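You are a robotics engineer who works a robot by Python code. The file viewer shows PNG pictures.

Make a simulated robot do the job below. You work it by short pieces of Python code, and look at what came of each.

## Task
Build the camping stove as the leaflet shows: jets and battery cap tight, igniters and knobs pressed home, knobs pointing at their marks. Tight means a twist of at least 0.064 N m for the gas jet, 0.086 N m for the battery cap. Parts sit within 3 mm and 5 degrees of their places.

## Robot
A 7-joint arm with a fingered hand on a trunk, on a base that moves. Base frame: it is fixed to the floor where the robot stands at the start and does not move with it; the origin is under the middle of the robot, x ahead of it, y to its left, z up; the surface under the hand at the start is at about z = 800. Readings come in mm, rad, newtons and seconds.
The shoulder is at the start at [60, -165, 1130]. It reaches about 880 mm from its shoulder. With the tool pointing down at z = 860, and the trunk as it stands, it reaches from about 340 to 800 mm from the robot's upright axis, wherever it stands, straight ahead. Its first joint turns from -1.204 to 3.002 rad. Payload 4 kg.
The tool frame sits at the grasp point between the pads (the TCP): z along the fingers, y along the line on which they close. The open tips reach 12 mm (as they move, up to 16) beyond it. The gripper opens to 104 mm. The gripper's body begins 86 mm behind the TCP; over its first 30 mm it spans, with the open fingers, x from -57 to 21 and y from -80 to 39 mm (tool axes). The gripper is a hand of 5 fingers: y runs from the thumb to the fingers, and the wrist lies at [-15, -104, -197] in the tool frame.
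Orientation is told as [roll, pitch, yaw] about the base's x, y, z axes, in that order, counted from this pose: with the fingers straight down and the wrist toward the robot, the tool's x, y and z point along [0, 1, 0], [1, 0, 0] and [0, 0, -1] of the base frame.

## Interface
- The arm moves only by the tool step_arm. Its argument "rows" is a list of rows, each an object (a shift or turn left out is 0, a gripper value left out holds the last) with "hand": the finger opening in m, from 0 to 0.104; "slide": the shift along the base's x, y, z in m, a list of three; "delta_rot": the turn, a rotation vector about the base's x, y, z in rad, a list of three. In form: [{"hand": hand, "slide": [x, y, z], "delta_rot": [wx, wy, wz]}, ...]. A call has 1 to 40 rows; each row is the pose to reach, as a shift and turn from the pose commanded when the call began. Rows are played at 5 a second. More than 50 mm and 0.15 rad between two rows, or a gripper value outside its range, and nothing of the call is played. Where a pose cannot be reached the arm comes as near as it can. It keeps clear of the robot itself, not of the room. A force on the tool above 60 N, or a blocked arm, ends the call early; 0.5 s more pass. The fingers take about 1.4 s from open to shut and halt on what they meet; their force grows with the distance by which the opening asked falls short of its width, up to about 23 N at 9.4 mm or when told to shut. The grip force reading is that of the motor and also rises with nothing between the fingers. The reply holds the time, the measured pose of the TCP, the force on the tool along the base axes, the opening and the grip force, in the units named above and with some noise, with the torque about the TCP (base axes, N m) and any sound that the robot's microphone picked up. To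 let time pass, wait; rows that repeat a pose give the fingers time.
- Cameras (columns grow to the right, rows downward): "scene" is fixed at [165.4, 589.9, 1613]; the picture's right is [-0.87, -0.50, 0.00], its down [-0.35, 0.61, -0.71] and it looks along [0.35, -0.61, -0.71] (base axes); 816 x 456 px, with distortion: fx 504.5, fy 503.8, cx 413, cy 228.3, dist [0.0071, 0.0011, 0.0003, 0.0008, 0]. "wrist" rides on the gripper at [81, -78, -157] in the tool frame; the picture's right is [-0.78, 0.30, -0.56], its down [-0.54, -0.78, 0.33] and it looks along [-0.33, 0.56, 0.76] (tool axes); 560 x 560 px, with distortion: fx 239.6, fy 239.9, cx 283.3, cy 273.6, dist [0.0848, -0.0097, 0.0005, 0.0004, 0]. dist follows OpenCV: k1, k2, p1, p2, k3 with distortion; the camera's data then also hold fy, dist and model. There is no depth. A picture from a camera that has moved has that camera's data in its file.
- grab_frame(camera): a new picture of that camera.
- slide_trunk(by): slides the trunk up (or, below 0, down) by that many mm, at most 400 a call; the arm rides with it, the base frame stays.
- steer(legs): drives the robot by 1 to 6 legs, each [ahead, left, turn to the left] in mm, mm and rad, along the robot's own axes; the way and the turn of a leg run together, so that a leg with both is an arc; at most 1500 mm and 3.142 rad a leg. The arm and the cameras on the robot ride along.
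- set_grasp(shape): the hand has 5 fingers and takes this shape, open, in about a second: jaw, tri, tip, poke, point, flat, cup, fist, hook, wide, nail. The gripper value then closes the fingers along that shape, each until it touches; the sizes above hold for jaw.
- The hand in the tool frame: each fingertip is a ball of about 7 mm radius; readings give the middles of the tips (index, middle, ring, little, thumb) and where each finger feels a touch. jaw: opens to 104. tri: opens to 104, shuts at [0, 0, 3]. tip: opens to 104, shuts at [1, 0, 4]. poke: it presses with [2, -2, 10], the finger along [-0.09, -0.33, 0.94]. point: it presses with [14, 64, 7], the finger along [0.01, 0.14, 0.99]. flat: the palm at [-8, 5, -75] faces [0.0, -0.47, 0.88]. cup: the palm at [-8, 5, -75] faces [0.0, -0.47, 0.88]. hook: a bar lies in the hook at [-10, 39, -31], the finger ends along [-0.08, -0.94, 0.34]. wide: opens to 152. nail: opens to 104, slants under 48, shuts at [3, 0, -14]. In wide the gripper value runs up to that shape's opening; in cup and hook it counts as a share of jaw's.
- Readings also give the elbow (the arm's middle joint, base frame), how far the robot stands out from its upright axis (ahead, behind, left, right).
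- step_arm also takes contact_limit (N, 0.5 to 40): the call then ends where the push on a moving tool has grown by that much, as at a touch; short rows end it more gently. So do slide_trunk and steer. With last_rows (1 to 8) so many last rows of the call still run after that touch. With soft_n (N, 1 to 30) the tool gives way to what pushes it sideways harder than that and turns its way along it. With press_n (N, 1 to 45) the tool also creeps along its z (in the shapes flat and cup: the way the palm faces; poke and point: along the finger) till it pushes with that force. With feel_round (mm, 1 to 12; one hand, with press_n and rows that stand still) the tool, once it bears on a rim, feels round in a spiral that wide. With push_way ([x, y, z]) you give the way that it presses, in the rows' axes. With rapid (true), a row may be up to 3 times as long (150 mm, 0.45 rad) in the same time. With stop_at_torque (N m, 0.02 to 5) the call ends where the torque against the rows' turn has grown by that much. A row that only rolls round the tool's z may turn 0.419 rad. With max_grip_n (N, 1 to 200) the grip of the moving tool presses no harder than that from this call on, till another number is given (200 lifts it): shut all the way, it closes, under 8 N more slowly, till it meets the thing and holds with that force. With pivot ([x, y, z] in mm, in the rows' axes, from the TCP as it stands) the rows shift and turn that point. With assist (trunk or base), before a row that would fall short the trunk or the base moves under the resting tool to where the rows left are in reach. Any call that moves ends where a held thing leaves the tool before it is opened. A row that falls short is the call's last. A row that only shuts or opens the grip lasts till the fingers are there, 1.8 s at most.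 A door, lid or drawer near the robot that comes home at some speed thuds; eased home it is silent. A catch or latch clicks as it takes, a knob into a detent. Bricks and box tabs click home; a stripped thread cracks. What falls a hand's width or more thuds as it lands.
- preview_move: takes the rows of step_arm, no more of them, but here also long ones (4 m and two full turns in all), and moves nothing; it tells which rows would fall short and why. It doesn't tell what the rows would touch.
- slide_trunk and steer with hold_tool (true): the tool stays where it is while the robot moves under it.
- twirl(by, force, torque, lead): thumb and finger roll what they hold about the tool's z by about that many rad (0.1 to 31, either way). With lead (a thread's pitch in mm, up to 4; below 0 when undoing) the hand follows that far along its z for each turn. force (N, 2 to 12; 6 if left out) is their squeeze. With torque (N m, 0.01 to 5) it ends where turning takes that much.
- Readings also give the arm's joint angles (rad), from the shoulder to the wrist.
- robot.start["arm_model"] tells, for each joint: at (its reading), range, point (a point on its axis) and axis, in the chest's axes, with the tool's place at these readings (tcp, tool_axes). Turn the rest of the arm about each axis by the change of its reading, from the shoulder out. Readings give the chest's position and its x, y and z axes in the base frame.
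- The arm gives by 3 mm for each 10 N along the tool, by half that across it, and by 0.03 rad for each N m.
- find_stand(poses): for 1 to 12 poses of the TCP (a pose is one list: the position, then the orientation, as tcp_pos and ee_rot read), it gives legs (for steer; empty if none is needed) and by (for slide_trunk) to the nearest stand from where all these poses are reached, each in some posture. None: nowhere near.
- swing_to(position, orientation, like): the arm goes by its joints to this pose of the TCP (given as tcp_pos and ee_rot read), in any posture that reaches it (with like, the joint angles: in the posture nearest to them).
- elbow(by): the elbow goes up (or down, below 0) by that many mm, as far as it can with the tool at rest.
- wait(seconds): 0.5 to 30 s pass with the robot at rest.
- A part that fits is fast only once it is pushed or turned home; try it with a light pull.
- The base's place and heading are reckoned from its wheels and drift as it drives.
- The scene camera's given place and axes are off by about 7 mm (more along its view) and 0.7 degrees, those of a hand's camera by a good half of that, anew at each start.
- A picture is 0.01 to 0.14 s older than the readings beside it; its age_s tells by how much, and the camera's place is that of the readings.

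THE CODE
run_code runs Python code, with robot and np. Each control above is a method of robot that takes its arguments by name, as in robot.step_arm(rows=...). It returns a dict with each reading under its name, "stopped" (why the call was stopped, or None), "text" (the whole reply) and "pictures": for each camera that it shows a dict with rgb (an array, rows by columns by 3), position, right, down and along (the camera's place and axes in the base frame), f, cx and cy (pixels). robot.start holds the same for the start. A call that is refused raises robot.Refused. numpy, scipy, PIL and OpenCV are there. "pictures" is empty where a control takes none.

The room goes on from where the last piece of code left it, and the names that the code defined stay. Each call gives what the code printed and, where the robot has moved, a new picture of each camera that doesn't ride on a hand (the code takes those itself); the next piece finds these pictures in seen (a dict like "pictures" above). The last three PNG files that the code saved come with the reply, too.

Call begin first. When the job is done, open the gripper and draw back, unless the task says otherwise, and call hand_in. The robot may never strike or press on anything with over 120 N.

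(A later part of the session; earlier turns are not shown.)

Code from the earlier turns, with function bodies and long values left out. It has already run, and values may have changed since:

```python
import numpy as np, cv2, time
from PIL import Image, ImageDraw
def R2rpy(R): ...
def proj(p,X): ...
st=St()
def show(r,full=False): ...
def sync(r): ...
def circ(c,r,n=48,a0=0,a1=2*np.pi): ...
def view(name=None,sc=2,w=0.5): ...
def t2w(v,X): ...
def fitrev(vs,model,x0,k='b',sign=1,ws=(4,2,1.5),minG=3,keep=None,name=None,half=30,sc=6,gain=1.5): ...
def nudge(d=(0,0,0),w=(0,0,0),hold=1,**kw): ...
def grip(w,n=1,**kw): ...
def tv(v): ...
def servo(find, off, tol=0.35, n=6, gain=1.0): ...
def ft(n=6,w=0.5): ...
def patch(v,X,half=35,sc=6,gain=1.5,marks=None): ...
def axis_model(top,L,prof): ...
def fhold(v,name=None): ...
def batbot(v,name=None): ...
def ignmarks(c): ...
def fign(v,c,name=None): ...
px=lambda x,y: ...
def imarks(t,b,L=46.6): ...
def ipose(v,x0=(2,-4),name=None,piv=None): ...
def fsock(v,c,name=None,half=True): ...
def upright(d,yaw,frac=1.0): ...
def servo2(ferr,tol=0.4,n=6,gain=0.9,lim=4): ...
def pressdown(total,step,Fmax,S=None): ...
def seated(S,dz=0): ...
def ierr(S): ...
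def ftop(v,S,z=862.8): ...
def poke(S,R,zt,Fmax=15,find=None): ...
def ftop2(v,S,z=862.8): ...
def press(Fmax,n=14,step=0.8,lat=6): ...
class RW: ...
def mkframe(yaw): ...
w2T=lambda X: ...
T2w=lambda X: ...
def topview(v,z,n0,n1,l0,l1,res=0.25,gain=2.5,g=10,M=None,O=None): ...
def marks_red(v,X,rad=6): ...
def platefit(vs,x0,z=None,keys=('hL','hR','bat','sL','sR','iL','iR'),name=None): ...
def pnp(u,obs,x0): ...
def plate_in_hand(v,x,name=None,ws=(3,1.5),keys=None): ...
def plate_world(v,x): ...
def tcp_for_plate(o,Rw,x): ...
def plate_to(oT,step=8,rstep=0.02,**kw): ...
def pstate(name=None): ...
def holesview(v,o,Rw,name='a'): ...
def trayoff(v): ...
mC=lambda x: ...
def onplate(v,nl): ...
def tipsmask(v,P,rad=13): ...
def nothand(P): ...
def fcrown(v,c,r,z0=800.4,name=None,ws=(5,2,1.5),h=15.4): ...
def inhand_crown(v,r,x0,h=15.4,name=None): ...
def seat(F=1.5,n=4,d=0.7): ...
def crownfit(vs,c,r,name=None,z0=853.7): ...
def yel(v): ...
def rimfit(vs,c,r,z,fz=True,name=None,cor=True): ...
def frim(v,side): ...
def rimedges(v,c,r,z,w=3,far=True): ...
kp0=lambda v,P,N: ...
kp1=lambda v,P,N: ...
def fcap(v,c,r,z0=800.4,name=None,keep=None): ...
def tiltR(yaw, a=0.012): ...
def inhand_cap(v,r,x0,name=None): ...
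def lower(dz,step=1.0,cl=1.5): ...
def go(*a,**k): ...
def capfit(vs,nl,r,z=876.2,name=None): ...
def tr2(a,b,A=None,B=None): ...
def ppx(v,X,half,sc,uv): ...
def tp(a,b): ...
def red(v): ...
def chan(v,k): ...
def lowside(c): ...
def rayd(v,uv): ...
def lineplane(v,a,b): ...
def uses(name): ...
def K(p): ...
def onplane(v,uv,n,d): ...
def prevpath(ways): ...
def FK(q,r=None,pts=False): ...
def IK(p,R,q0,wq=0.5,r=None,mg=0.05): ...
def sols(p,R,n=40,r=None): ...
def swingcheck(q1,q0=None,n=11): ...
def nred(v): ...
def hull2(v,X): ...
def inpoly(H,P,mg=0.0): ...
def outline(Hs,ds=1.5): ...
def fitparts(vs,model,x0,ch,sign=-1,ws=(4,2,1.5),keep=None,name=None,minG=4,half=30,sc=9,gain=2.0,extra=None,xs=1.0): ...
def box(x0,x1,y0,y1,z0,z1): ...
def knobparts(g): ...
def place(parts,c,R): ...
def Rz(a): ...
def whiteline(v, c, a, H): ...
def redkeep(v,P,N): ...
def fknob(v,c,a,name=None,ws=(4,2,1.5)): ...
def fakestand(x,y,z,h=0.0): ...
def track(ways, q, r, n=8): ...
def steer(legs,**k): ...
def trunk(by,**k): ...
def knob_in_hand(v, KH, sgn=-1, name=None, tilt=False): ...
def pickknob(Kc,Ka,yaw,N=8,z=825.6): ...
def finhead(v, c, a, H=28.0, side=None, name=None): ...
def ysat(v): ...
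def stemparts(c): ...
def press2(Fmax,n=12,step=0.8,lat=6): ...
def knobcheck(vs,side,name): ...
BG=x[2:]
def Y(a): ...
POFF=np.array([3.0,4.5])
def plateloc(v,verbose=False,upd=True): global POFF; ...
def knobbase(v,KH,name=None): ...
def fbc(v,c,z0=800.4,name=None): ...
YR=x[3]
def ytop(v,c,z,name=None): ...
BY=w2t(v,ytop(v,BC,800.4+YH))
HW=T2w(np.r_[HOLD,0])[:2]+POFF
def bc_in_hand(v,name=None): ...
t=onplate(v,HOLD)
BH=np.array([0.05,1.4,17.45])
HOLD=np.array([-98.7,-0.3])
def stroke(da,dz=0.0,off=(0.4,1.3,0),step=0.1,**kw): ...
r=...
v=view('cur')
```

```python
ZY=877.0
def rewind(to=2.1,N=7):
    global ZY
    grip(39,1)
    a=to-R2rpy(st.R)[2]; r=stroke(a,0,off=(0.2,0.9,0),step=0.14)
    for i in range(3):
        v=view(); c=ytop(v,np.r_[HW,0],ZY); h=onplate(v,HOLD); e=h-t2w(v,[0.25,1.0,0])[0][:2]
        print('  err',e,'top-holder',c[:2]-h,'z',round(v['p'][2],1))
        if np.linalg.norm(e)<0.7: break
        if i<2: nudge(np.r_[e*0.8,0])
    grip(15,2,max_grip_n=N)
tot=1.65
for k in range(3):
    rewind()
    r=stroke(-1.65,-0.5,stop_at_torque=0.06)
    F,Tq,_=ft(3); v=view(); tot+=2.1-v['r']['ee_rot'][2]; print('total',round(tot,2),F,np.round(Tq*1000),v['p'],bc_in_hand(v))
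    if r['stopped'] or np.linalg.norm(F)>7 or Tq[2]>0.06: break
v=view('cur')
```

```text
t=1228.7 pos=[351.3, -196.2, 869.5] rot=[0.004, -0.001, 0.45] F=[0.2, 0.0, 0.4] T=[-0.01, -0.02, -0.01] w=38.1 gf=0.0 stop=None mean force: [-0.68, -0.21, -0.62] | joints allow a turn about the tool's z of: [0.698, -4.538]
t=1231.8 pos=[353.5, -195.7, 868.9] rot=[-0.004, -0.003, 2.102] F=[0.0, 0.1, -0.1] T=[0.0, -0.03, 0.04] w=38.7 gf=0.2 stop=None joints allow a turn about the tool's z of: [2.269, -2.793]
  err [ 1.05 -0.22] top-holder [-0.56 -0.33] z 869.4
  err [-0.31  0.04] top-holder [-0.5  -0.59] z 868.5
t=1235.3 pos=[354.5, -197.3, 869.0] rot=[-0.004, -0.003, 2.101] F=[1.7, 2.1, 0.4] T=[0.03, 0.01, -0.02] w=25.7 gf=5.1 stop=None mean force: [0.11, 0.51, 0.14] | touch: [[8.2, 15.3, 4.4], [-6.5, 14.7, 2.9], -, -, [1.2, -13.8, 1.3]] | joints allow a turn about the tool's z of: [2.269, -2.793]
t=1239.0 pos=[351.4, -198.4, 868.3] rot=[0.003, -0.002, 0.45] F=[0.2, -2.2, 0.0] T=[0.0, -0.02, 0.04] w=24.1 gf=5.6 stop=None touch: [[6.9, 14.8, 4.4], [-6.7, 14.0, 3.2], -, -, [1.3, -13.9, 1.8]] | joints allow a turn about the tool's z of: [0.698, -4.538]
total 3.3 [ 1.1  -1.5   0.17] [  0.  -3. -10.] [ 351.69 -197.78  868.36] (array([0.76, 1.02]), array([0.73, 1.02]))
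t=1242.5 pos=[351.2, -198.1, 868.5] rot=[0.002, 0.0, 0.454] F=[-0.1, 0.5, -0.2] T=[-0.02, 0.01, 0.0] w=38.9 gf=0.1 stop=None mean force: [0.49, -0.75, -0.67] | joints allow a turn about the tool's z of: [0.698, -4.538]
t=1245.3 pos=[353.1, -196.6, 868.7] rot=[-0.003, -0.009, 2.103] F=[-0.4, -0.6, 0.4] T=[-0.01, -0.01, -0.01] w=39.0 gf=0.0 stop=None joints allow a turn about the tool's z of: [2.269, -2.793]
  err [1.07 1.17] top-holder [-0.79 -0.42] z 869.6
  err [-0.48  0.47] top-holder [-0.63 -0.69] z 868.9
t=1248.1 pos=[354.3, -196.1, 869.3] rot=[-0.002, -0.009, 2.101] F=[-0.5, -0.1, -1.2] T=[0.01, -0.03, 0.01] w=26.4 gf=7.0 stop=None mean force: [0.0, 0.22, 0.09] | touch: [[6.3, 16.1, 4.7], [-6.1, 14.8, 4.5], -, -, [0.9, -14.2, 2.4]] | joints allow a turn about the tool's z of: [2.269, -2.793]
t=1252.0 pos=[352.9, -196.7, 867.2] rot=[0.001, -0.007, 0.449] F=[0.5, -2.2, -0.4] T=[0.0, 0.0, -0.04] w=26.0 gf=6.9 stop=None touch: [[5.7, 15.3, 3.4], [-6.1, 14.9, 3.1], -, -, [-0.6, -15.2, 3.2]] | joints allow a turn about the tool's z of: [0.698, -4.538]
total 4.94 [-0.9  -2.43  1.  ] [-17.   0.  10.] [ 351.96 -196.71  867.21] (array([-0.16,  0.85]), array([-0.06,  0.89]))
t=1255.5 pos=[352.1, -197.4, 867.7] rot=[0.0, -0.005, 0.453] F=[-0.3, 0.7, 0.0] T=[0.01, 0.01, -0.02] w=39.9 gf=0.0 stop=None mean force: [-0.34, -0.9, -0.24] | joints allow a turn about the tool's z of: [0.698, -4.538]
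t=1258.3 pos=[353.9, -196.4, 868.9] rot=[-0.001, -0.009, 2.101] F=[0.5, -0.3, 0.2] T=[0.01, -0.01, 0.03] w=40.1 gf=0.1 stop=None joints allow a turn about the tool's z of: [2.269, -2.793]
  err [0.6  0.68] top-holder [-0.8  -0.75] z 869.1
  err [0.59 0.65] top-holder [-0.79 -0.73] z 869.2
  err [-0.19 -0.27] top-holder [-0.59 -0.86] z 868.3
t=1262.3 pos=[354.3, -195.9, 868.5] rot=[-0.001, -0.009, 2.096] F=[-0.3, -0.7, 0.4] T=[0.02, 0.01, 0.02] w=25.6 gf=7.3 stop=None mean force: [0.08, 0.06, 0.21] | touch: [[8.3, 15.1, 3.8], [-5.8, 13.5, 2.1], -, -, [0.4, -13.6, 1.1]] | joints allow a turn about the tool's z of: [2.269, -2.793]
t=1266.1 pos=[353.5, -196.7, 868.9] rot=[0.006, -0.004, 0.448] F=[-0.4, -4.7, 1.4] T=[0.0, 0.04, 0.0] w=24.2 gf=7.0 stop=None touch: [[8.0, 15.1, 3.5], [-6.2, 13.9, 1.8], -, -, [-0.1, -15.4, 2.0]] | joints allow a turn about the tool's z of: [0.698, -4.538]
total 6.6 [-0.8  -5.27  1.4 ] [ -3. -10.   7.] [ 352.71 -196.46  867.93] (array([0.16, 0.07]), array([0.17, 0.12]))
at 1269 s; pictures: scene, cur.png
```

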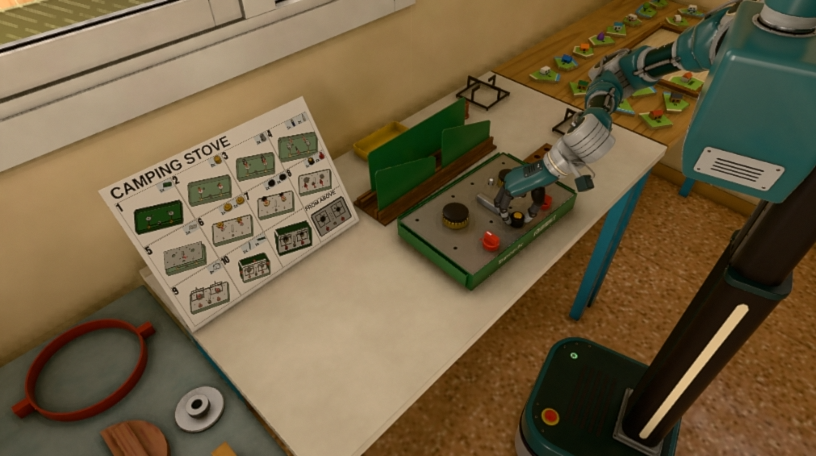

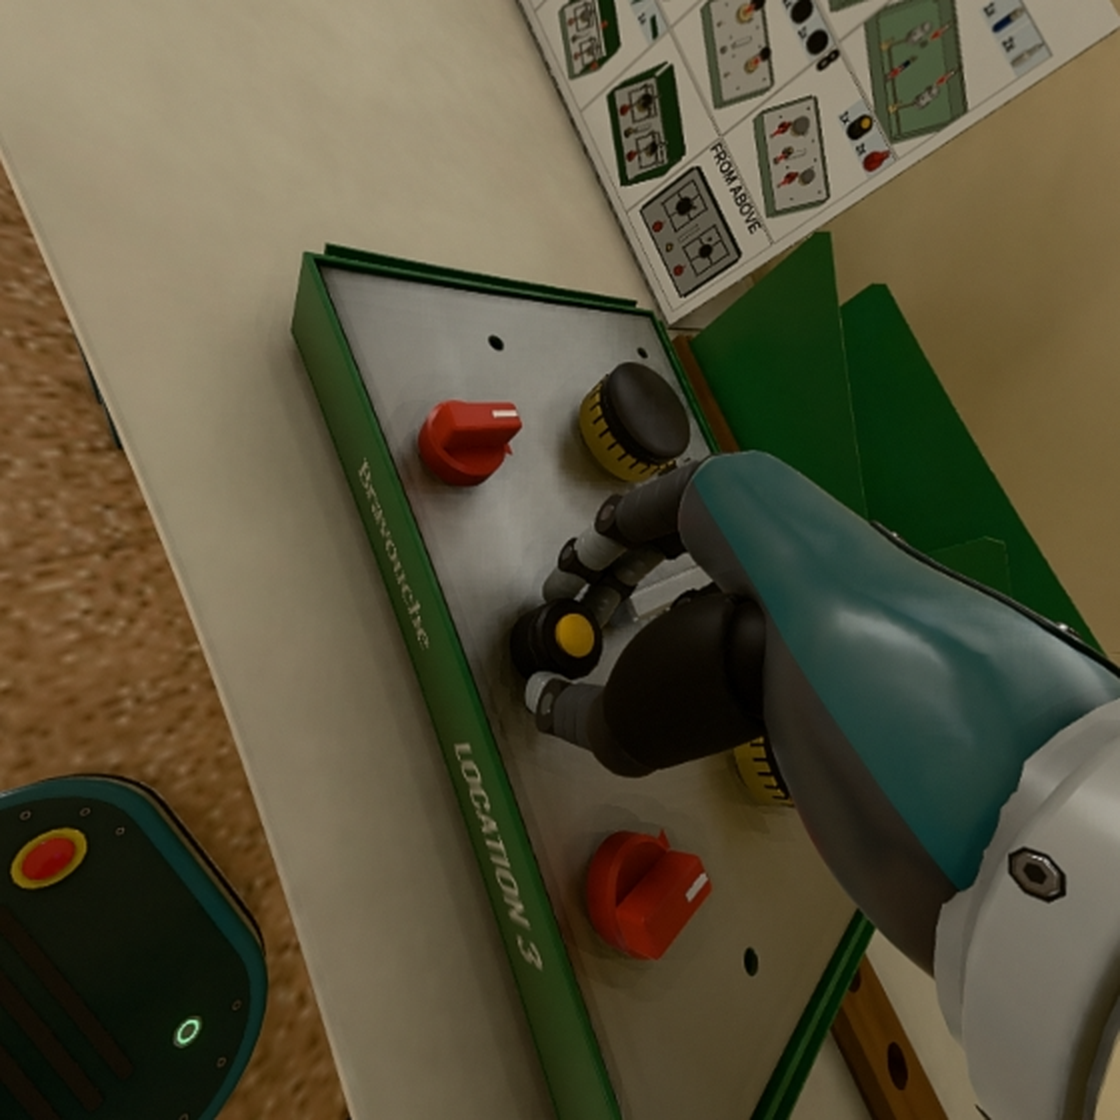

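```python
def stroke2(da,d,off=(0.3,1.1,0),step=0.1,**kw):
    n=int(np.ceil(abs(da)/step)); rows=[]; o=st.R@np.array(off,float)
    for s in np.linspace(0,1,n+1)[1:]:
        Rr=Rz(da*s); rows.append({'slide':((o-Rr@o+np.array(d)*s)/1000).tolist(),'delta_rot':[0,0,da*s]})
    r=robot.step_arm(rows=rows+[rows[-1]],**kw); st.last=r; show(r)
    if r['stopped'] or 'out of reach' in r['text']: sync(r)
    else: st.p=st.p+np.array(rows[-1]['slide'])*1000; st.R=Rz(da)@st.R
    return r
for k in range(5):
    rewind()
    r=stroke2(-1.65,[0,-0.7,-0.3],stop_at_torque=0.06)
    F,Tq,_=ft(3); v=view(); tot+=2.1-v['r']['ee_rot'][2]; print('total',round(tot,2),F,np.round(Tq*1000),v['p'],bc_in_hand(v))
    if r['stopped'] or np.linalg.norm(F)>7 or Tq[2]>0.06: break
v=view('cur')
```

```text
t=1271.0 pos=[353.9, -198.2, 867.6] rot=[0.006, -0.004, 0.441] F=[-0.2, -0.5, 0.3] T=[0.0, 0.03, 0.0] w=38.5 gf=0.0 stop=None mean force: [-0.64, -0.45, 0.12] | joints allow a turn about the tool's z of: [0.698, -4.538]
t=1273.9 pos=[354.3, -196.2, 867.1] rot=[-0.004, -0.006, 2.102] F=[-0.1, 0.3, -0.3] T=[0.02, -0.02, -0.01] w=38.6 gf=0.1 stop=None joints allow a turn about the tool's z of: [2.269, -2.793]
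  err [0.51 0.  ] top-holder [-0.77 -1.25] z 867.3
t=1275.7 pos=[354.5, -197.0, 866.8] rot=[-0.004, -0.004, 2.1] F=[0.6, -1.1, -0.2] T=[-0.03, -0.01, 0.01] w=26.3 gf=7.6 stop=None mean force: [0.44, -0.9, 0.02] | touch: [[6.3, 14.7, 2.5], [-6.3, 13.8, 2.2], -, -, [0.8, -13.7, 2.9]] | joints allow a turn about the tool's z of: [2.269, -2.793]
t=1279.8 pos=[352.2, -197.2, 866.7] rot=[0.005, 0.0, 0.449] F=[-2.8, -4.2, -0.3] T=[-0.04, 0.03, 0.0] w=24.5 gf=6.6 stop=None touch: [[7.8, 13.9, 2.6], [-7.0, 14.3, 3.4], -, -, [1.1, -15.2, 3.1]] | joints allow a turn about the tool's z of: [0.698, -4.538]
total 8.25 [-2.57 -3.53 -0.2 ] [-33.  27.  10.] [ 351.86 -196.72  866.89] (array([-0.3 ,  1.04]), array([-0.23,  0.97]))
t=1283.3 pos=[351.8, -196.3, 865.7] rot=[0.003, 0.002, 0.454] F=[-0.1, -0.8, -0.2] T=[-0.05, -0.03, 0.02] w=39.4 gf=0.0 stop=None mean force: [-0.41, -0.96, -0.26] | joints allow a turn about the tool's z of: [0.698, -4.538]
t=1286.4 pos=[351.5, -196.9, 867.3] rot=[-0.002, -0.005, 2.105] F=[0.3, 0.4, -0.5] T=[0.01, 0.02, 0.01] w=40.2 gf=0.1 stop=None joints allow a turn about the tool's z of: [0.349, -2.793]
  err [1.24 0.31] top-holder [-0.8  -1.75] z 867.2
  err [0.55 0.18] top-holder [-0.73 -1.79] z 866.5
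t=1289.2 pos=[352.9, -196.1, 866.3] rot=[-0.002, -0.005, 2.103] F=[-0.9, -0.7, 0.8] T=[-0.01, 0.02, 0.02] w=23.8 gf=7.3 stop=None mean force: [-0.34, 0.06, -0.01] | touch: [[6.9, 14.6, 4.1], [-4.7, 14.7, 4.5], -, -, [-0.1, -13.9, 1.5]] | joints allow a turn about the tool's z of: [0.349, -2.793]
t=1293.2 pos=[352.1, -197.0, 866.6] rot=[0.004, -0.003, 0.455] F=[-1.3, -1.6, -0.4] T=[-0.02, -0.05, 0.0] w=25.0 gf=6.4 stop=None touch: [[4.9, 15.0, 4.9], [-4.7, 14.5, 3.9], -, -, [-0.6, -14.9, 2.2]] | joints allow a turn about the tool's z of: [0.698, -1.222]
total 9.89 [-1.3  -1.03  0.3 ] [  0.  -3. -10.] [ 352.36 -197.98  866.96] (array([0.26, 0.18]), array([0.29, 0.26]))
t=1296.8 pos=[352.5, -198.2, 867.3] rot=[0.002, -0.005, 0.457] F=[0.6, 0.0, -0.3] T=[0.02, -0.02, -0.03] w=38.7 gf=0.2 stop=None mean force: [-0.63, -0.02, -0.37] | joints allow a turn about the tool's z of: [0.698, -1.222]
t=1299.8 pos=[353.4, -197.4, 866.4] rot=[0.0, -0.003, 2.106] F=[0.1, 0.4, 0.0] T=[0.0, 0.01, 0.0] w=38.7 gf=0.1 stop=None joints allow a turn about the tool's z of: [0.349, -2.793]
  err [-0.15  1.67] top-holder [-0.86 -1.96] z 866.7
  err [0.65 0.12] top-holder [-1.07 -1.71] z 867.1
t=1302.6 pos=[354.2, -196.6, 866.4] rot=[0.0, -0.003, 2.104] F=[0.4, -1.6, -0.5] T=[0.0, -0.03, 0.01] w=24.1 gf=7.0 stop=None mean force: [-0.19, -0.64, -0.03] | touch: [[7.1, 14.6, 3.7], [-7.7, 13.8, 3.4], -, -, [1.1, -14.1, 1.7]] | joints allow a turn about the tool's z of: [0.349, -2.793]
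t=1306.7 pos=[352.4, -196.8, 866.1] rot=[0.005, -0.005, 0.448] F=[-2.2, -0.9, -0.9] T=[-0.01, -0.05, 0.0] w=22.7 gf=7.1 stop=None touch: [[5.8, 13.8, 3.9], [-6.9, 13.0, 4.0], -, -, [-0.3, -14.2, 2.2]] | joints allow a turn about the tool's z of: [0.698, -1.222]
total 11.54 [-1.83 -2.37  0.37] [17. -7. 37.] [ 352.46 -196.46  866.56] (array([0.35, 0.43]), array([0.32, 0.33]))
t=1310.1 pos=[352.8, -196.6, 867.3] rot=[0.001, -0.003, 0.451] F=[-0.7, 0.3, 0.0] T=[-0.02, 0.0, 0.02] w=37.9 gf=0.1 stop=None mean force: [-0.27, -0.85, -0.71] | joints allow a turn about the tool's z of: [0.698, -1.222]
t=1313.0 pos=[352.9, -195.8, 865.7] rot=[-0.004, -0.004, 2.103] F=[0.3, 0.8, 0.0] T=[0.01, -0.02, 0.03] w=38.3 gf=0.0 stop=None joints allow a turn about the tool's z of: [0.175, -2.793]
  err [0.69 0.1 ] top-holder [-0.89 -2.48] z 866.2
  err [0.53 0.49] top-holder [-1.17 -2.12] z 866.7
  err [-0.93 -0.03] top-holder [-1.05 -2.06] z 867.3
t=1316.7 pos=[354.7, -196.4, 867.0] rot=[-0.002, -0.004, 2.101] F=[-0.7, -0.1, -0.1] T=[0.01, 0.02, 0.02] w=26.7 gf=7.7 stop=None mean force: [-0.35, 0.12, 0.08] | touch: [[5.7, 15.9, 3.5], [-4.3, 14.9, 2.6], -, -, [0.0, -14.0, 2.4]] | joints allow a turn about the tool's z of: [0.349, -2.793]
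t=1320.5 pos=[353.8, -197.6, 865.7] rot=[0.002, -0.003, 0.448] F=[-2.1, -1.5, 0.4] T=[0.04, 0.01, 0.0] w=25.8 gf=7.3 stop=None touch: [[6.6, 14.7, 4.6], [-4.6, 13.0, 1.7], -, -, [0.5, -15.2, 2.3]] | joints allow a turn about the tool's z of: [0.698, -1.222]
total 13.19 [-3.43 -2.23  0.07] [-7.  0. 10.] [ 353.53 -197.76  866.55] (array([ 1.28, -0.13]), array([ 1.36, -0.12]))
t=1324.5 pos=[354.5, -196.7, 866.4] rot=[0.002, -0.003, 0.448] F=[0.2, -0.2, -0.1] T=[-0.02, 0.03, 0.0] w=38.6 gf=0.1 stop=None mean force: [-0.93, -0.09, -0.04] | joints allow a turn about the tool's z of: [0.698, -1.222]
t=1327.5 pos=[354.4, -196.9, 866.9] rot=[0.0, -0.003, 2.103] F=[-0.2, 0.6, 1.0] T=[0.01, -0.01, 0.02] w=39.0 gf=0.1 stop=None joints allow a turn about the tool's z of: [0.349, -2.793]
  err [-0.61  0.87] top-holder [-1.13 -2.34] z 867.0
  err [0.49 0.78] top-holder [-1.27 -2.09] z 867.3
  err [0.48 0.76] top-holder [-1.28 -2.04] z 867.3
t=1331.4 pos=[354.6, -194.8, 866.5] rot=[0.0, -0.005, 2.101] F=[-0.9, 0.2, 0.8] T=[0.03, 0.04, -0.01] w=22.6 gf=6.6 stop=None mean force: [-0.04, 0.08, 0.16] | touch: [[8.9, 14.9, 3.7], [-5.9, 12.9, 3.5], -, -, [0.4, -14.4, 1.9]] | joints allow a turn about the tool's z of: [0.349, -2.793]
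t=1335.3 pos=[351.7, -198.3, 865.5] rot=[0.003, -0.005, 0.444] F=[-1.3, -2.3, -0.1] T=[-0.03, -0.03, 0.04] w=22.7 gf=7.0 stop=None touch: [[6.4, 14.7, 3.6], [-5.7, 13.1, 2.7], -, -, [-0.4, -14.6, 2.8]] | joints allow a turn about the tool's z of: [0.698, -1.222]
total 14.85 [-0.83 -4.73 -0.23] [-33.   0.  27.] [ 351.79 -197.63  865.84] (array([0.54, 0.24]), array([0.48, 0.17]))
at 1338 s; pictures: scene, cur.png
```

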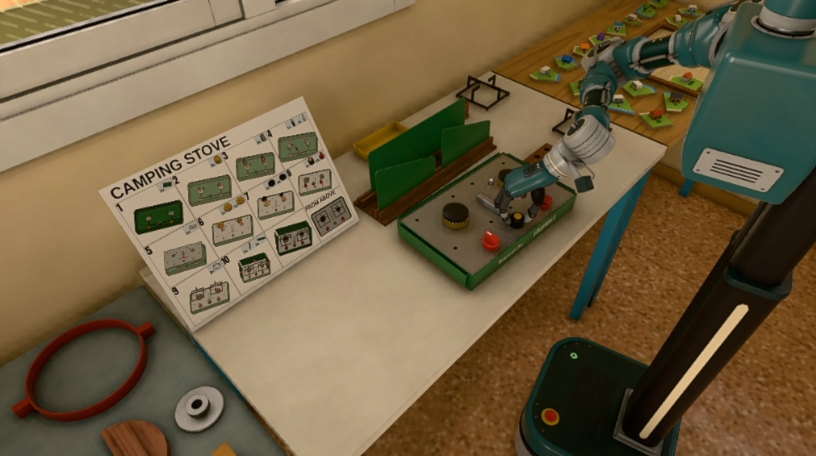

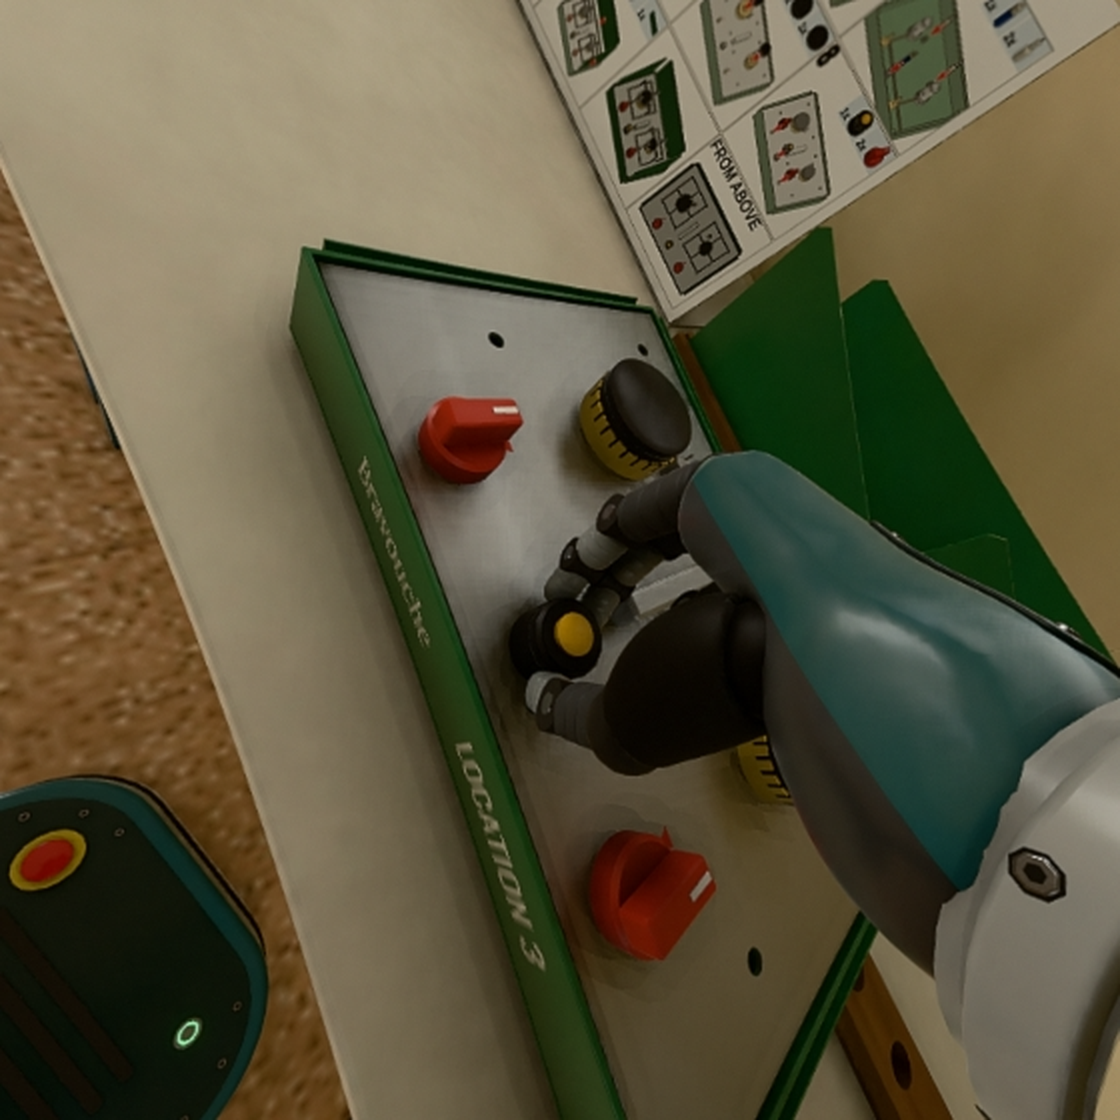

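```python
ZY=874.0
for k in range(3):
    rewind()
    r=stroke2(-1.65,[-0.2,-0.9,-0.3],step=0.07,stop_at_torque=0.06)
    F,Tq,_=ft(5); v=view(); tot+=2.1-v['r']['ee_rot'][2]; print('total',round(tot,2),F,np.round(Tq*1000),v['p'],bc_in_hand(v))
    if r['stopped'] or np.linalg.norm(F)>7 or Tq[2]>0.05: break
v=view('cur')
```

```text
t=1339.7 pos=[351.9, -197.9, 865.4] rot=[0.003, -0.005, 0.444] F=[-0.6, 0.8, 0.1] T=[-0.02, -0.04, -0.02] w=38.7 gf=0.0 stop=None mean force: [-0.26, -0.77, -0.22] | joints allow a turn about the tool's z of: [0.698, -1.222]
t=1342.8 pos=[354.1, -196.9, 866.1] rot=[-0.001, -0.006, 2.102] F=[-0.5, 0.4, 0.7] T=[0.01, -0.02, -0.01] w=38.7 gf=0.1 stop=None joints allow a turn about the tool's z of: [0.175, -2.793]
  err [-0.06  0.49] top-holder [-0.54 -0.58] z 866.0
t=1344.6 pos=[354.6, -197.3, 865.7] rot=[0.0, -0.004, 2.1] F=[0.6, -0.7, 0.1] T=[-0.04, -0.01, -0.03] w=28.6 gf=6.8 stop=None mean force: [0.07, -0.29, -0.07] | touch: [[7.0, 15.6, 3.1], [-7.0, 15.0, 2.9], -, -, [1.0, -12.8, 2.0]] | joints allow a turn about the tool's z of: [0.175, -2.793]
t=1349.8 pos=[351.7, -198.2, 865.3] rot=[0.004, -0.001, 0.455] F=[-1.9, -2.3, 0.0] T=[0.0, 0.0, 0.03] w=28.0 gf=7.0 stop=None touch: [[6.9, 15.4, 2.8], [-6.9, 13.7, 1.9], -, -, [0.2, -15.8, 3.0]] | joints allow a turn about the tool's z of: [0.698, -1.222]
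total 16.5 [-2.54 -1.8  -0.14] [-0. 24. 24.] [ 352.35 -197.8   865.89] (array([0.45, 0.83]), array([0.38, 0.84]))
t=1354.3 pos=[352.2, -198.0, 865.2] rot=[0.003, -0.004, 0.457] F=[0.8, 0.1, -0.8] T=[-0.04, -0.01, 0.0] w=38.2 gf=0.1 stop=None mean force: [-0.47, -0.57, 0.31] | joints allow a turn about the tool's z of: [0.698, -1.222]
t=1357.4 pos=[354.6, -196.4, 865.8] rot=[-0.002, -0.006, 2.103] F=[-0.7, 0.5, 0.1] T=[0.01, 0.03, 0.03] w=38.9 gf=0.0 stop=None joints allow a turn about the tool's z of: [0.175, -2.793]
  err [0.12 0.88] top-holder [-0.73 -0.96] z 866.0
  err [0.2  0.58] top-holder [-0.57 -0.8 ] z 865.6
t=1360.2 pos=[353.7, -197.1, 865.2] rot=[-0.002, -0.006, 2.103] F=[-0.5, 0.8, 0.4] T=[0.02, 0.0, -0.05] w=25.4 gf=7.4 stop=None mean force: [-0.34, 0.01, 0.07] | touch: [[6.1, 17.2, 3.5], [-6.1, 15.2, 3.6], -, -, [0.0, -12.8, 2.2]] | joints allow a turn about the tool's z of: [0.175, -2.793]
t=1365.6 pos=[352.4, -197.6, 865.0] rot=[0.002, -0.006, 0.452] F=[1.4, 1.8, -0.4] T=[-0.03, 0.0, 0.02] w=24.8 gf=4.9 stop=None touch: [[6.2, 16.0, 4.0], [-5.8, 13.7, 2.7], -, -, [0.0, -13.9, 1.7]] | joints allow a turn about the tool's z of: [0.698, -1.222]
total 18.14 [1.3  0.96 0.22] [10.  4. -4.] [ 351.75 -197.07  865.86] (array([0.69, 1.1 ]), array([0.44, 1.01]))
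t=1370.1 pos=[352.4, -197.9, 865.2] rot=[0.0, -0.004, 0.454] F=[-0.4, -0.4, 0.2] T=[0.0, 0.02, -0.01] w=38.6 gf=0.0 stop=None mean force: [0.14, -0.01, -0.63] | joints allow a turn about the tool's z of: [0.698, -1.222]
t=1373.2 pos=[352.0, -198.3, 864.4] rot=[-0.001, -0.002, 2.106] F=[0.7, -0.3, -0.1] T=[0.05, 0.03, 0.0] w=38.9 gf=0.0 stop=None joints allow a turn about the tool's z of: [0.175, -2.793]
  err [1.25 1.46] top-holder [-0.66 -1.31] z 865.0
  err [-0.13  1.01] top-holder [-0.72 -1.46] z 864.7
  err [-0.26 -0.53] top-holder [-0.72 -1.23] z 865.4
t=1377.4 pos=[354.8, -195.8, 865.1] rot=[-0.001, -0.002, 2.104] F=[0.3, 0.4, 0.2] T=[0.02, -0.02, 0.0] w=25.7 gf=6.8 stop=None mean force: [-0.03, -0.15, 0.15] | touch: [[8.0, 14.7, 4.6], [-7.1, 13.2, 3.6], -, -, [0.7, -14.5, 1.6]] | joints allow a turn about the tool's z of: [0.175, -2.793]
t=1382.7 pos=[352.8, -197.7, 865.3] rot=[0.004, -0.001, 0.567] F=[-1.1, -1.1, 0.5] T=[-0.01, 0.02, -0.02] w=24.0 gf=7.0 stop=stopped in row 23: the torque grew by the amount asked; the commanded pose is now the measured one touch: [[7.0, 13.3, 4.6], [-7.1, 13.5, 2.7], -, -, [1.5, -15.0, 1.5]] | joints allow a turn about the tool's z of: [0.873, -1.047] | stopped in row 23: the torque grew by the amount asked; the commanded pose is now the measured one
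total 19.67 [-1.1  -1.22  0.38] [ 6. -2. 66.] [ 352.91 -197.11  865.1 ] (array([1.13, 0.13]), array([1. , 0.1]))
at 1386 s; pictures: scene, cur.png
```

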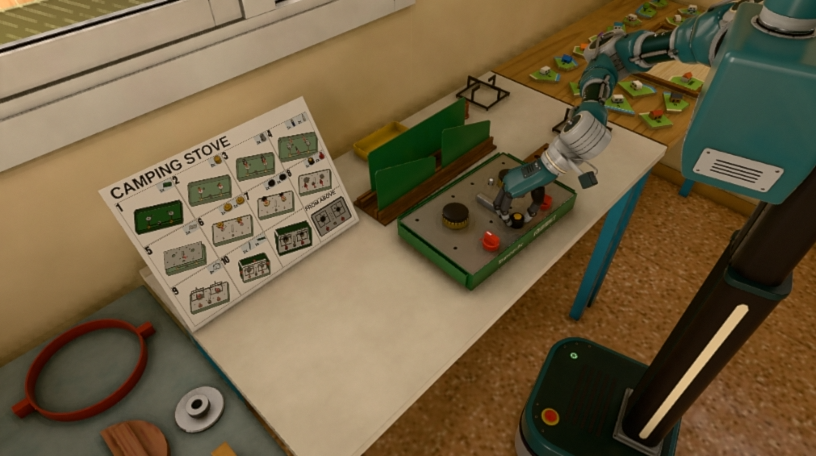

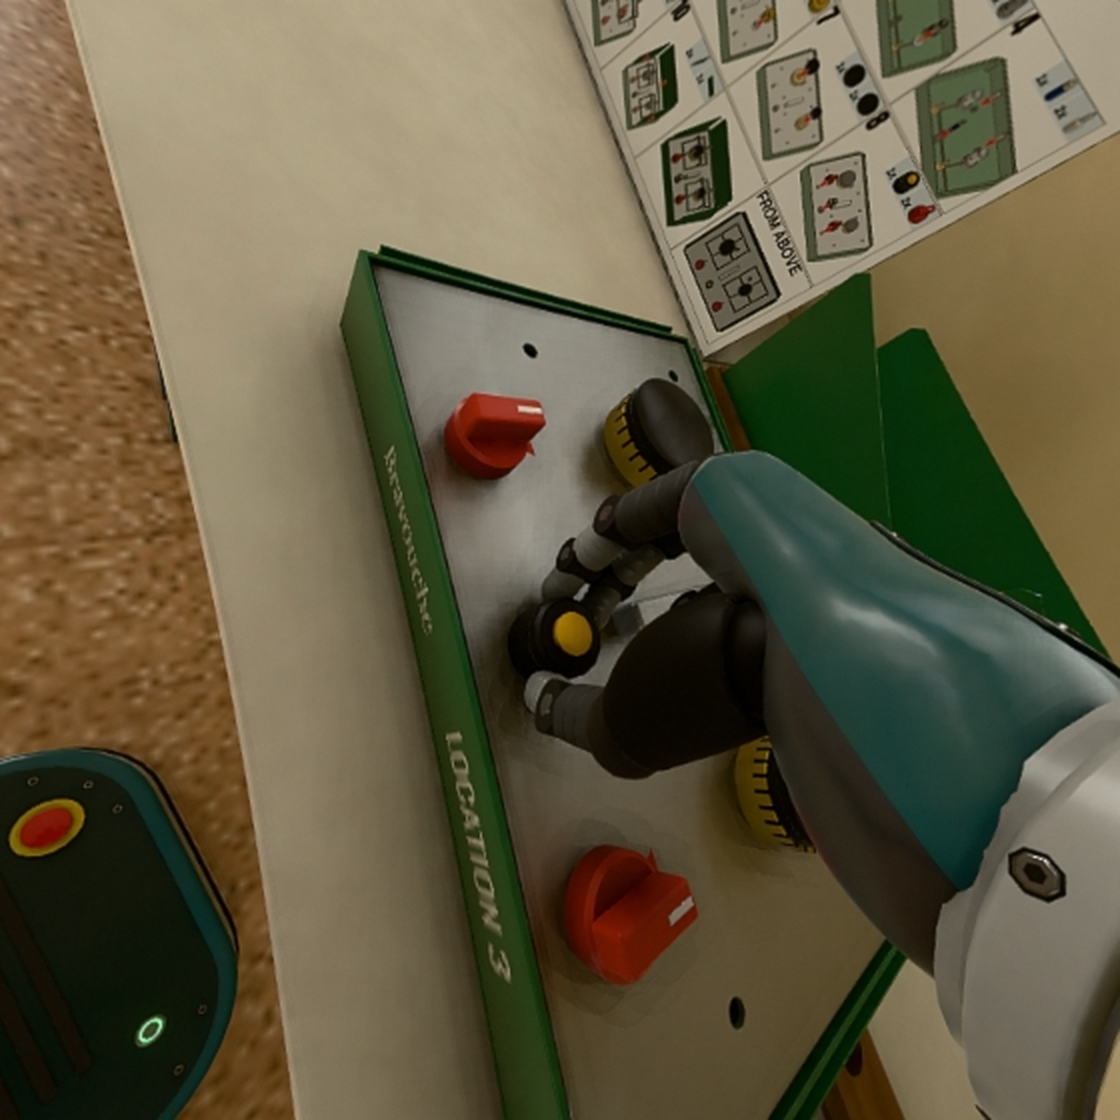

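```python
grip(39,1); F0,T0,_=ft(10); print('zero',F0,np.round(T0*1000))
rewind(to=1.6,N=12)
for i in range(12):
    r=stroke2(-0.06,[0,0,0],step=0.03); F,Tq,_=ft(8); print('  ',r['ee_rot'][2],F,round(Tq[2],3),st.last['gripper_force'])
    if Tq[2]-T0[2]>0.12 or np.linalg.norm(F)>9: break
F,Tq,_=ft(12); print(F,np.round(Tq*1000))
```

```text
t=1387.8 pos=[353.0, -197.3, 865.1] rot=[0.008, 0.002, 0.57] F=[-0.5, -0.6, -0.3] T=[-0.02, 0.0, 0.01] w=38.3 gf=0.1 stop=None mean force: [-0.15, -0.34, 0.03] | joints allow a turn about the tool's z of: [0.873, -1.047]
zero [ 0.14  0.13 -0.15] [ 0.  3. -5.]
t=1393.2 pos=[353.0, -197.4, 865.1] rot=[0.006, 0.001, 0.566] F=[0.0, 0.1, -0.3] T=[0.0, -0.02, -0.01] w=38.4 gf=0.1 stop=None mean force: [0.11, 0.45, 0.1] | joints allow a turn about the tool's z of: [0.873, -1.047]
t=1395.4 pos=[354.1, -197.6, 864.9] rot=[0.001, -0.005, 1.597] F=[0.0, 0.1, 0.2] T=[-0.01, -0.01, -0.02] w=38.4 gf=0.0 stop=None joints allow a turn about the tool's z of: [2.618, 0.0]
  err [-0.94  0.4 ] top-holder [-1.3  -1.11] z 864.9
  err [0.22 0.22] top-holder [-1.43 -1.01] z 865.2
t=1398.1 pos=[353.3, -197.4, 865.3] rot=[0.002, -0.003, 1.595] F=[-0.5, -0.8, -0.4] T=[0.01, 0.0, 0.0] w=24.4 gf=8.1 stop=None mean force: [0.05, -0.04, 0.13] | touch: [[5.7, 15.4, 2.0], [-4.3, 14.8, 2.1], -, -, [0.1, -14.0, 1.7]] | joints allow a turn about the tool's z of: [2.618, 0.0]
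t=1399.2 pos=[353.2, -197.1, 865.0] rot=[0.004, -0.007, 1.544] F=[-0.6, -1.9, 0.4] T=[0.01, 0.03, 0.04] w=24.7 gf=12.0 stop=None touch: [[5.2, 15.3, 4.3], [-5.9, 13.7, 3.0], -, -, [-0.9, -13.9, 1.4]] | joints allow a turn about the tool's z of: [1.745, -0.175]
   1.544 [ 0.11 -2.4  -0.05] 0.058 12.1
t=1404.0 pos=[353.1, -197.9, 864.2] rot=[0.004, -0.005, 1.485] F=[1.2, -1.5, 0.3] T=[0.04, -0.01, 0.1] w=23.8 gf=12.1 stop=None touch: [[6.1, 14.7, 4.4], [-5.7, 13.6, 3.4], -, -, [0.1, -13.7, 2.0]] | joints allow a turn about the tool's z of: [1.745, -0.175]
   1.485 [ 2.32 -1.51  0.25] 0.062 11.8
t=1408.7 pos=[353.1, -197.8, 864.1] rot=[0.004, -0.008, 1.421] F=[1.9, -0.5, -0.3] T=[0.05, -0.04, 0.09] w=23.5 gf=11.9 stop=None touch: [[5.4, 15.0, 3.8], [-6.8, 14.3, 3.3], -, -, [0.1, -14.3, 0.2]] | joints allow a turn about the tool's z of: [1.571, -0.175]
   1.421 [ 1.86 -1.76  0.47] 0.056 12.4
t=1413.5 pos=[350.9, -198.1, 864.4] rot=[0.006, -0.005, 1.363] F=[-0.9, -1.0, -0.2] T=[0.03, -0.01, 0.1] w=23.1 gf=12.2 stop=None touch: [[6.0, 15.6, 3.9], [-6.7, 14.4, 3.4], -, -, [-1.4, -13.3, 1.8]] | joints allow a turn about the tool's z of: [1.571, -0.349]
   1.363 [-1.03 -0.2   0.21] 0.101 11.7
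t=1418.3 pos=[350.8, -198.3, 864.1] rot=[0.003, -0.004, 1.304] F=[2.2, 1.0, -0.5] T=[0.06, 0.01, 0.11] w=25.0 gf=12.0 stop=None touch: [[5.8, 16.4, 4.0], [-7.1, 13.9, 2.0], -, -, [-0.8, -14.1, 0.9]] | joints allow a turn about the tool's z of: [1.571, -0.349]
   1.304 [2.16 1.27 0.29] 0.089 12.4
t=1423.1 pos=[350.7, -198.1, 864.0] rot=[0.007, -0.007, 1.241] F=[2.7, 0.4, -0.7] T=[0.01, -0.05, 0.12] w=25.0 gf=11.7 stop=None touch: [[5.7, 15.4, 3.4], [-5.1, 14.7, 2.9], -, -, [-0.4, -14.1, 1.5]] | joints allow a turn about the tool's z of: [1.396, -0.349]
   1.241 [ 2.55 -0.49 -0.11] 0.101 11.9
t=1427.8 pos=[352.1, -196.7, 865.7] rot=[0.004, -0.005, 1.185] F=[2.5, -0.3, -0.5] T=[0.01, -0.02, 0.12] w=24.7 gf=11.7 stop=None touch: [[5.8, 15.6, 3.4], [-6.9, 13.4, 3.1], -, -, [-0.3, -14.3, 2.5]] | joints allow a turn about the tool's z of: [1.396, -0.524]
   1.185 [-0.26 -0.59  0.38] 0.105 11.9
t=1433.1 pos=[352.0, -196.6, 865.8] rot=[0.004, -0.001, 1.121] F=[-1.1, 0.6, 0.6] T=[0.0, 0.0, 0.14] w=24.8 gf=11.9 stop=None touch: [[6.1, 14.7, 3.7], [-6.8, 13.5, 2.0], -, -, [-1.5, -14.0, 2.4]] | joints allow a turn about the tool's z of: [1.396, -0.524]
   1.121 [-1.21 -0.12  0.16] 0.143 12.0
[-0.39 -0.25  0.03] [ 38.   6. 138.]
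at 1443 s; pictures: scene
```

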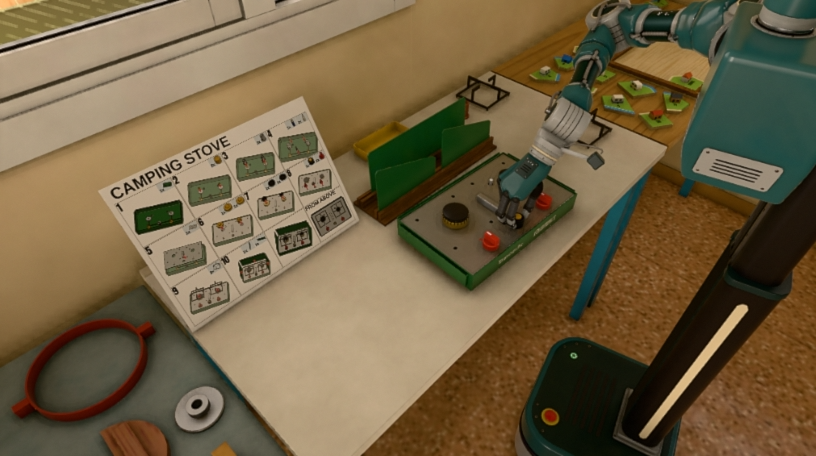

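```python
grip(40,1); sync(st.last)
go(st.p+[0,0,60],step=12)
v=view('cur'); plateloc(v,True)
go([400,-450,945],Y(0.5),step=25,rstep=0.12,hand=30)
G2=np.array([347,-677.])
t=prevpath([([330,-680,945],Y(-0.6))])
go([400,-690,945],Y(-0.9),step=25,rstep=0.12)
E1=view('cur2')
go([350,-720,935],Y(0.0),step=25,rstep=0.12)
E2=view('cur3')
```

```text
t=1445.2 pos=[351.4, -196.7, 865.3] rot=[0.003, -0.002, 1.119] F=[0.3, -1.0, 0.5] T=[0.0, 0.0, -0.01] w=40.2 gf=0.0 stop=None mean force: [-0.09, 0.15, -0.78] | joints allow a turn about the tool's z of: [1.396, -0.524]
t=1446.6 pos=[352.2, -196.8, 925.6] rot=[0.003, -0.002, 1.119] F=[0.1, -0.7, -0.1] T=[0.0, -0.01, -0.01] w=40.2 gf=0.1 stop=None joints allow a turn about the tool's z of: [1.222, -3.84]
[[-57.   33.1]
 [-57.  147.4]
 [ 57.3 -33.1]] [[2.8  3.78]
 [2.75 4.33]
 [3.28 3.61]]
t=1449.9 pos=[400.4, -451.2, 943.6] rot=[0.003, 0.001, 0.496] F=[0.1, -0.2, 0.4] T=[0.01, 0.02, 0.02] w=30.5 gf=0.0 stop=None joints allow a turn about the tool's z of: [2.094, -3.84]
every row is in reach
t=1452.9 pos=[401.2, -692.4, 943.8] rot=[0.004, 0.001, -0.899] F=[-0.5, -0.2, 0.8] T=[0.0, 0.02, 0.0] w=30.5 gf=0.1 stop=None joints allow a turn about the tool's z of: [1.571, -0.873]
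t=1455.9 pos=[350.4, -720.4, 934.0] rot=[0.002, 0.004, -0.004] F=[0.0, -0.5, 0.7] T=[0.01, 0.0, 0.03] w=30.5 gf=0.1 stop=None joints allow a turn about the tool's z of: [0.0, 0.0]
at 1456 s; pictures: scene, cur.png, cur2.png, cur3.png
```

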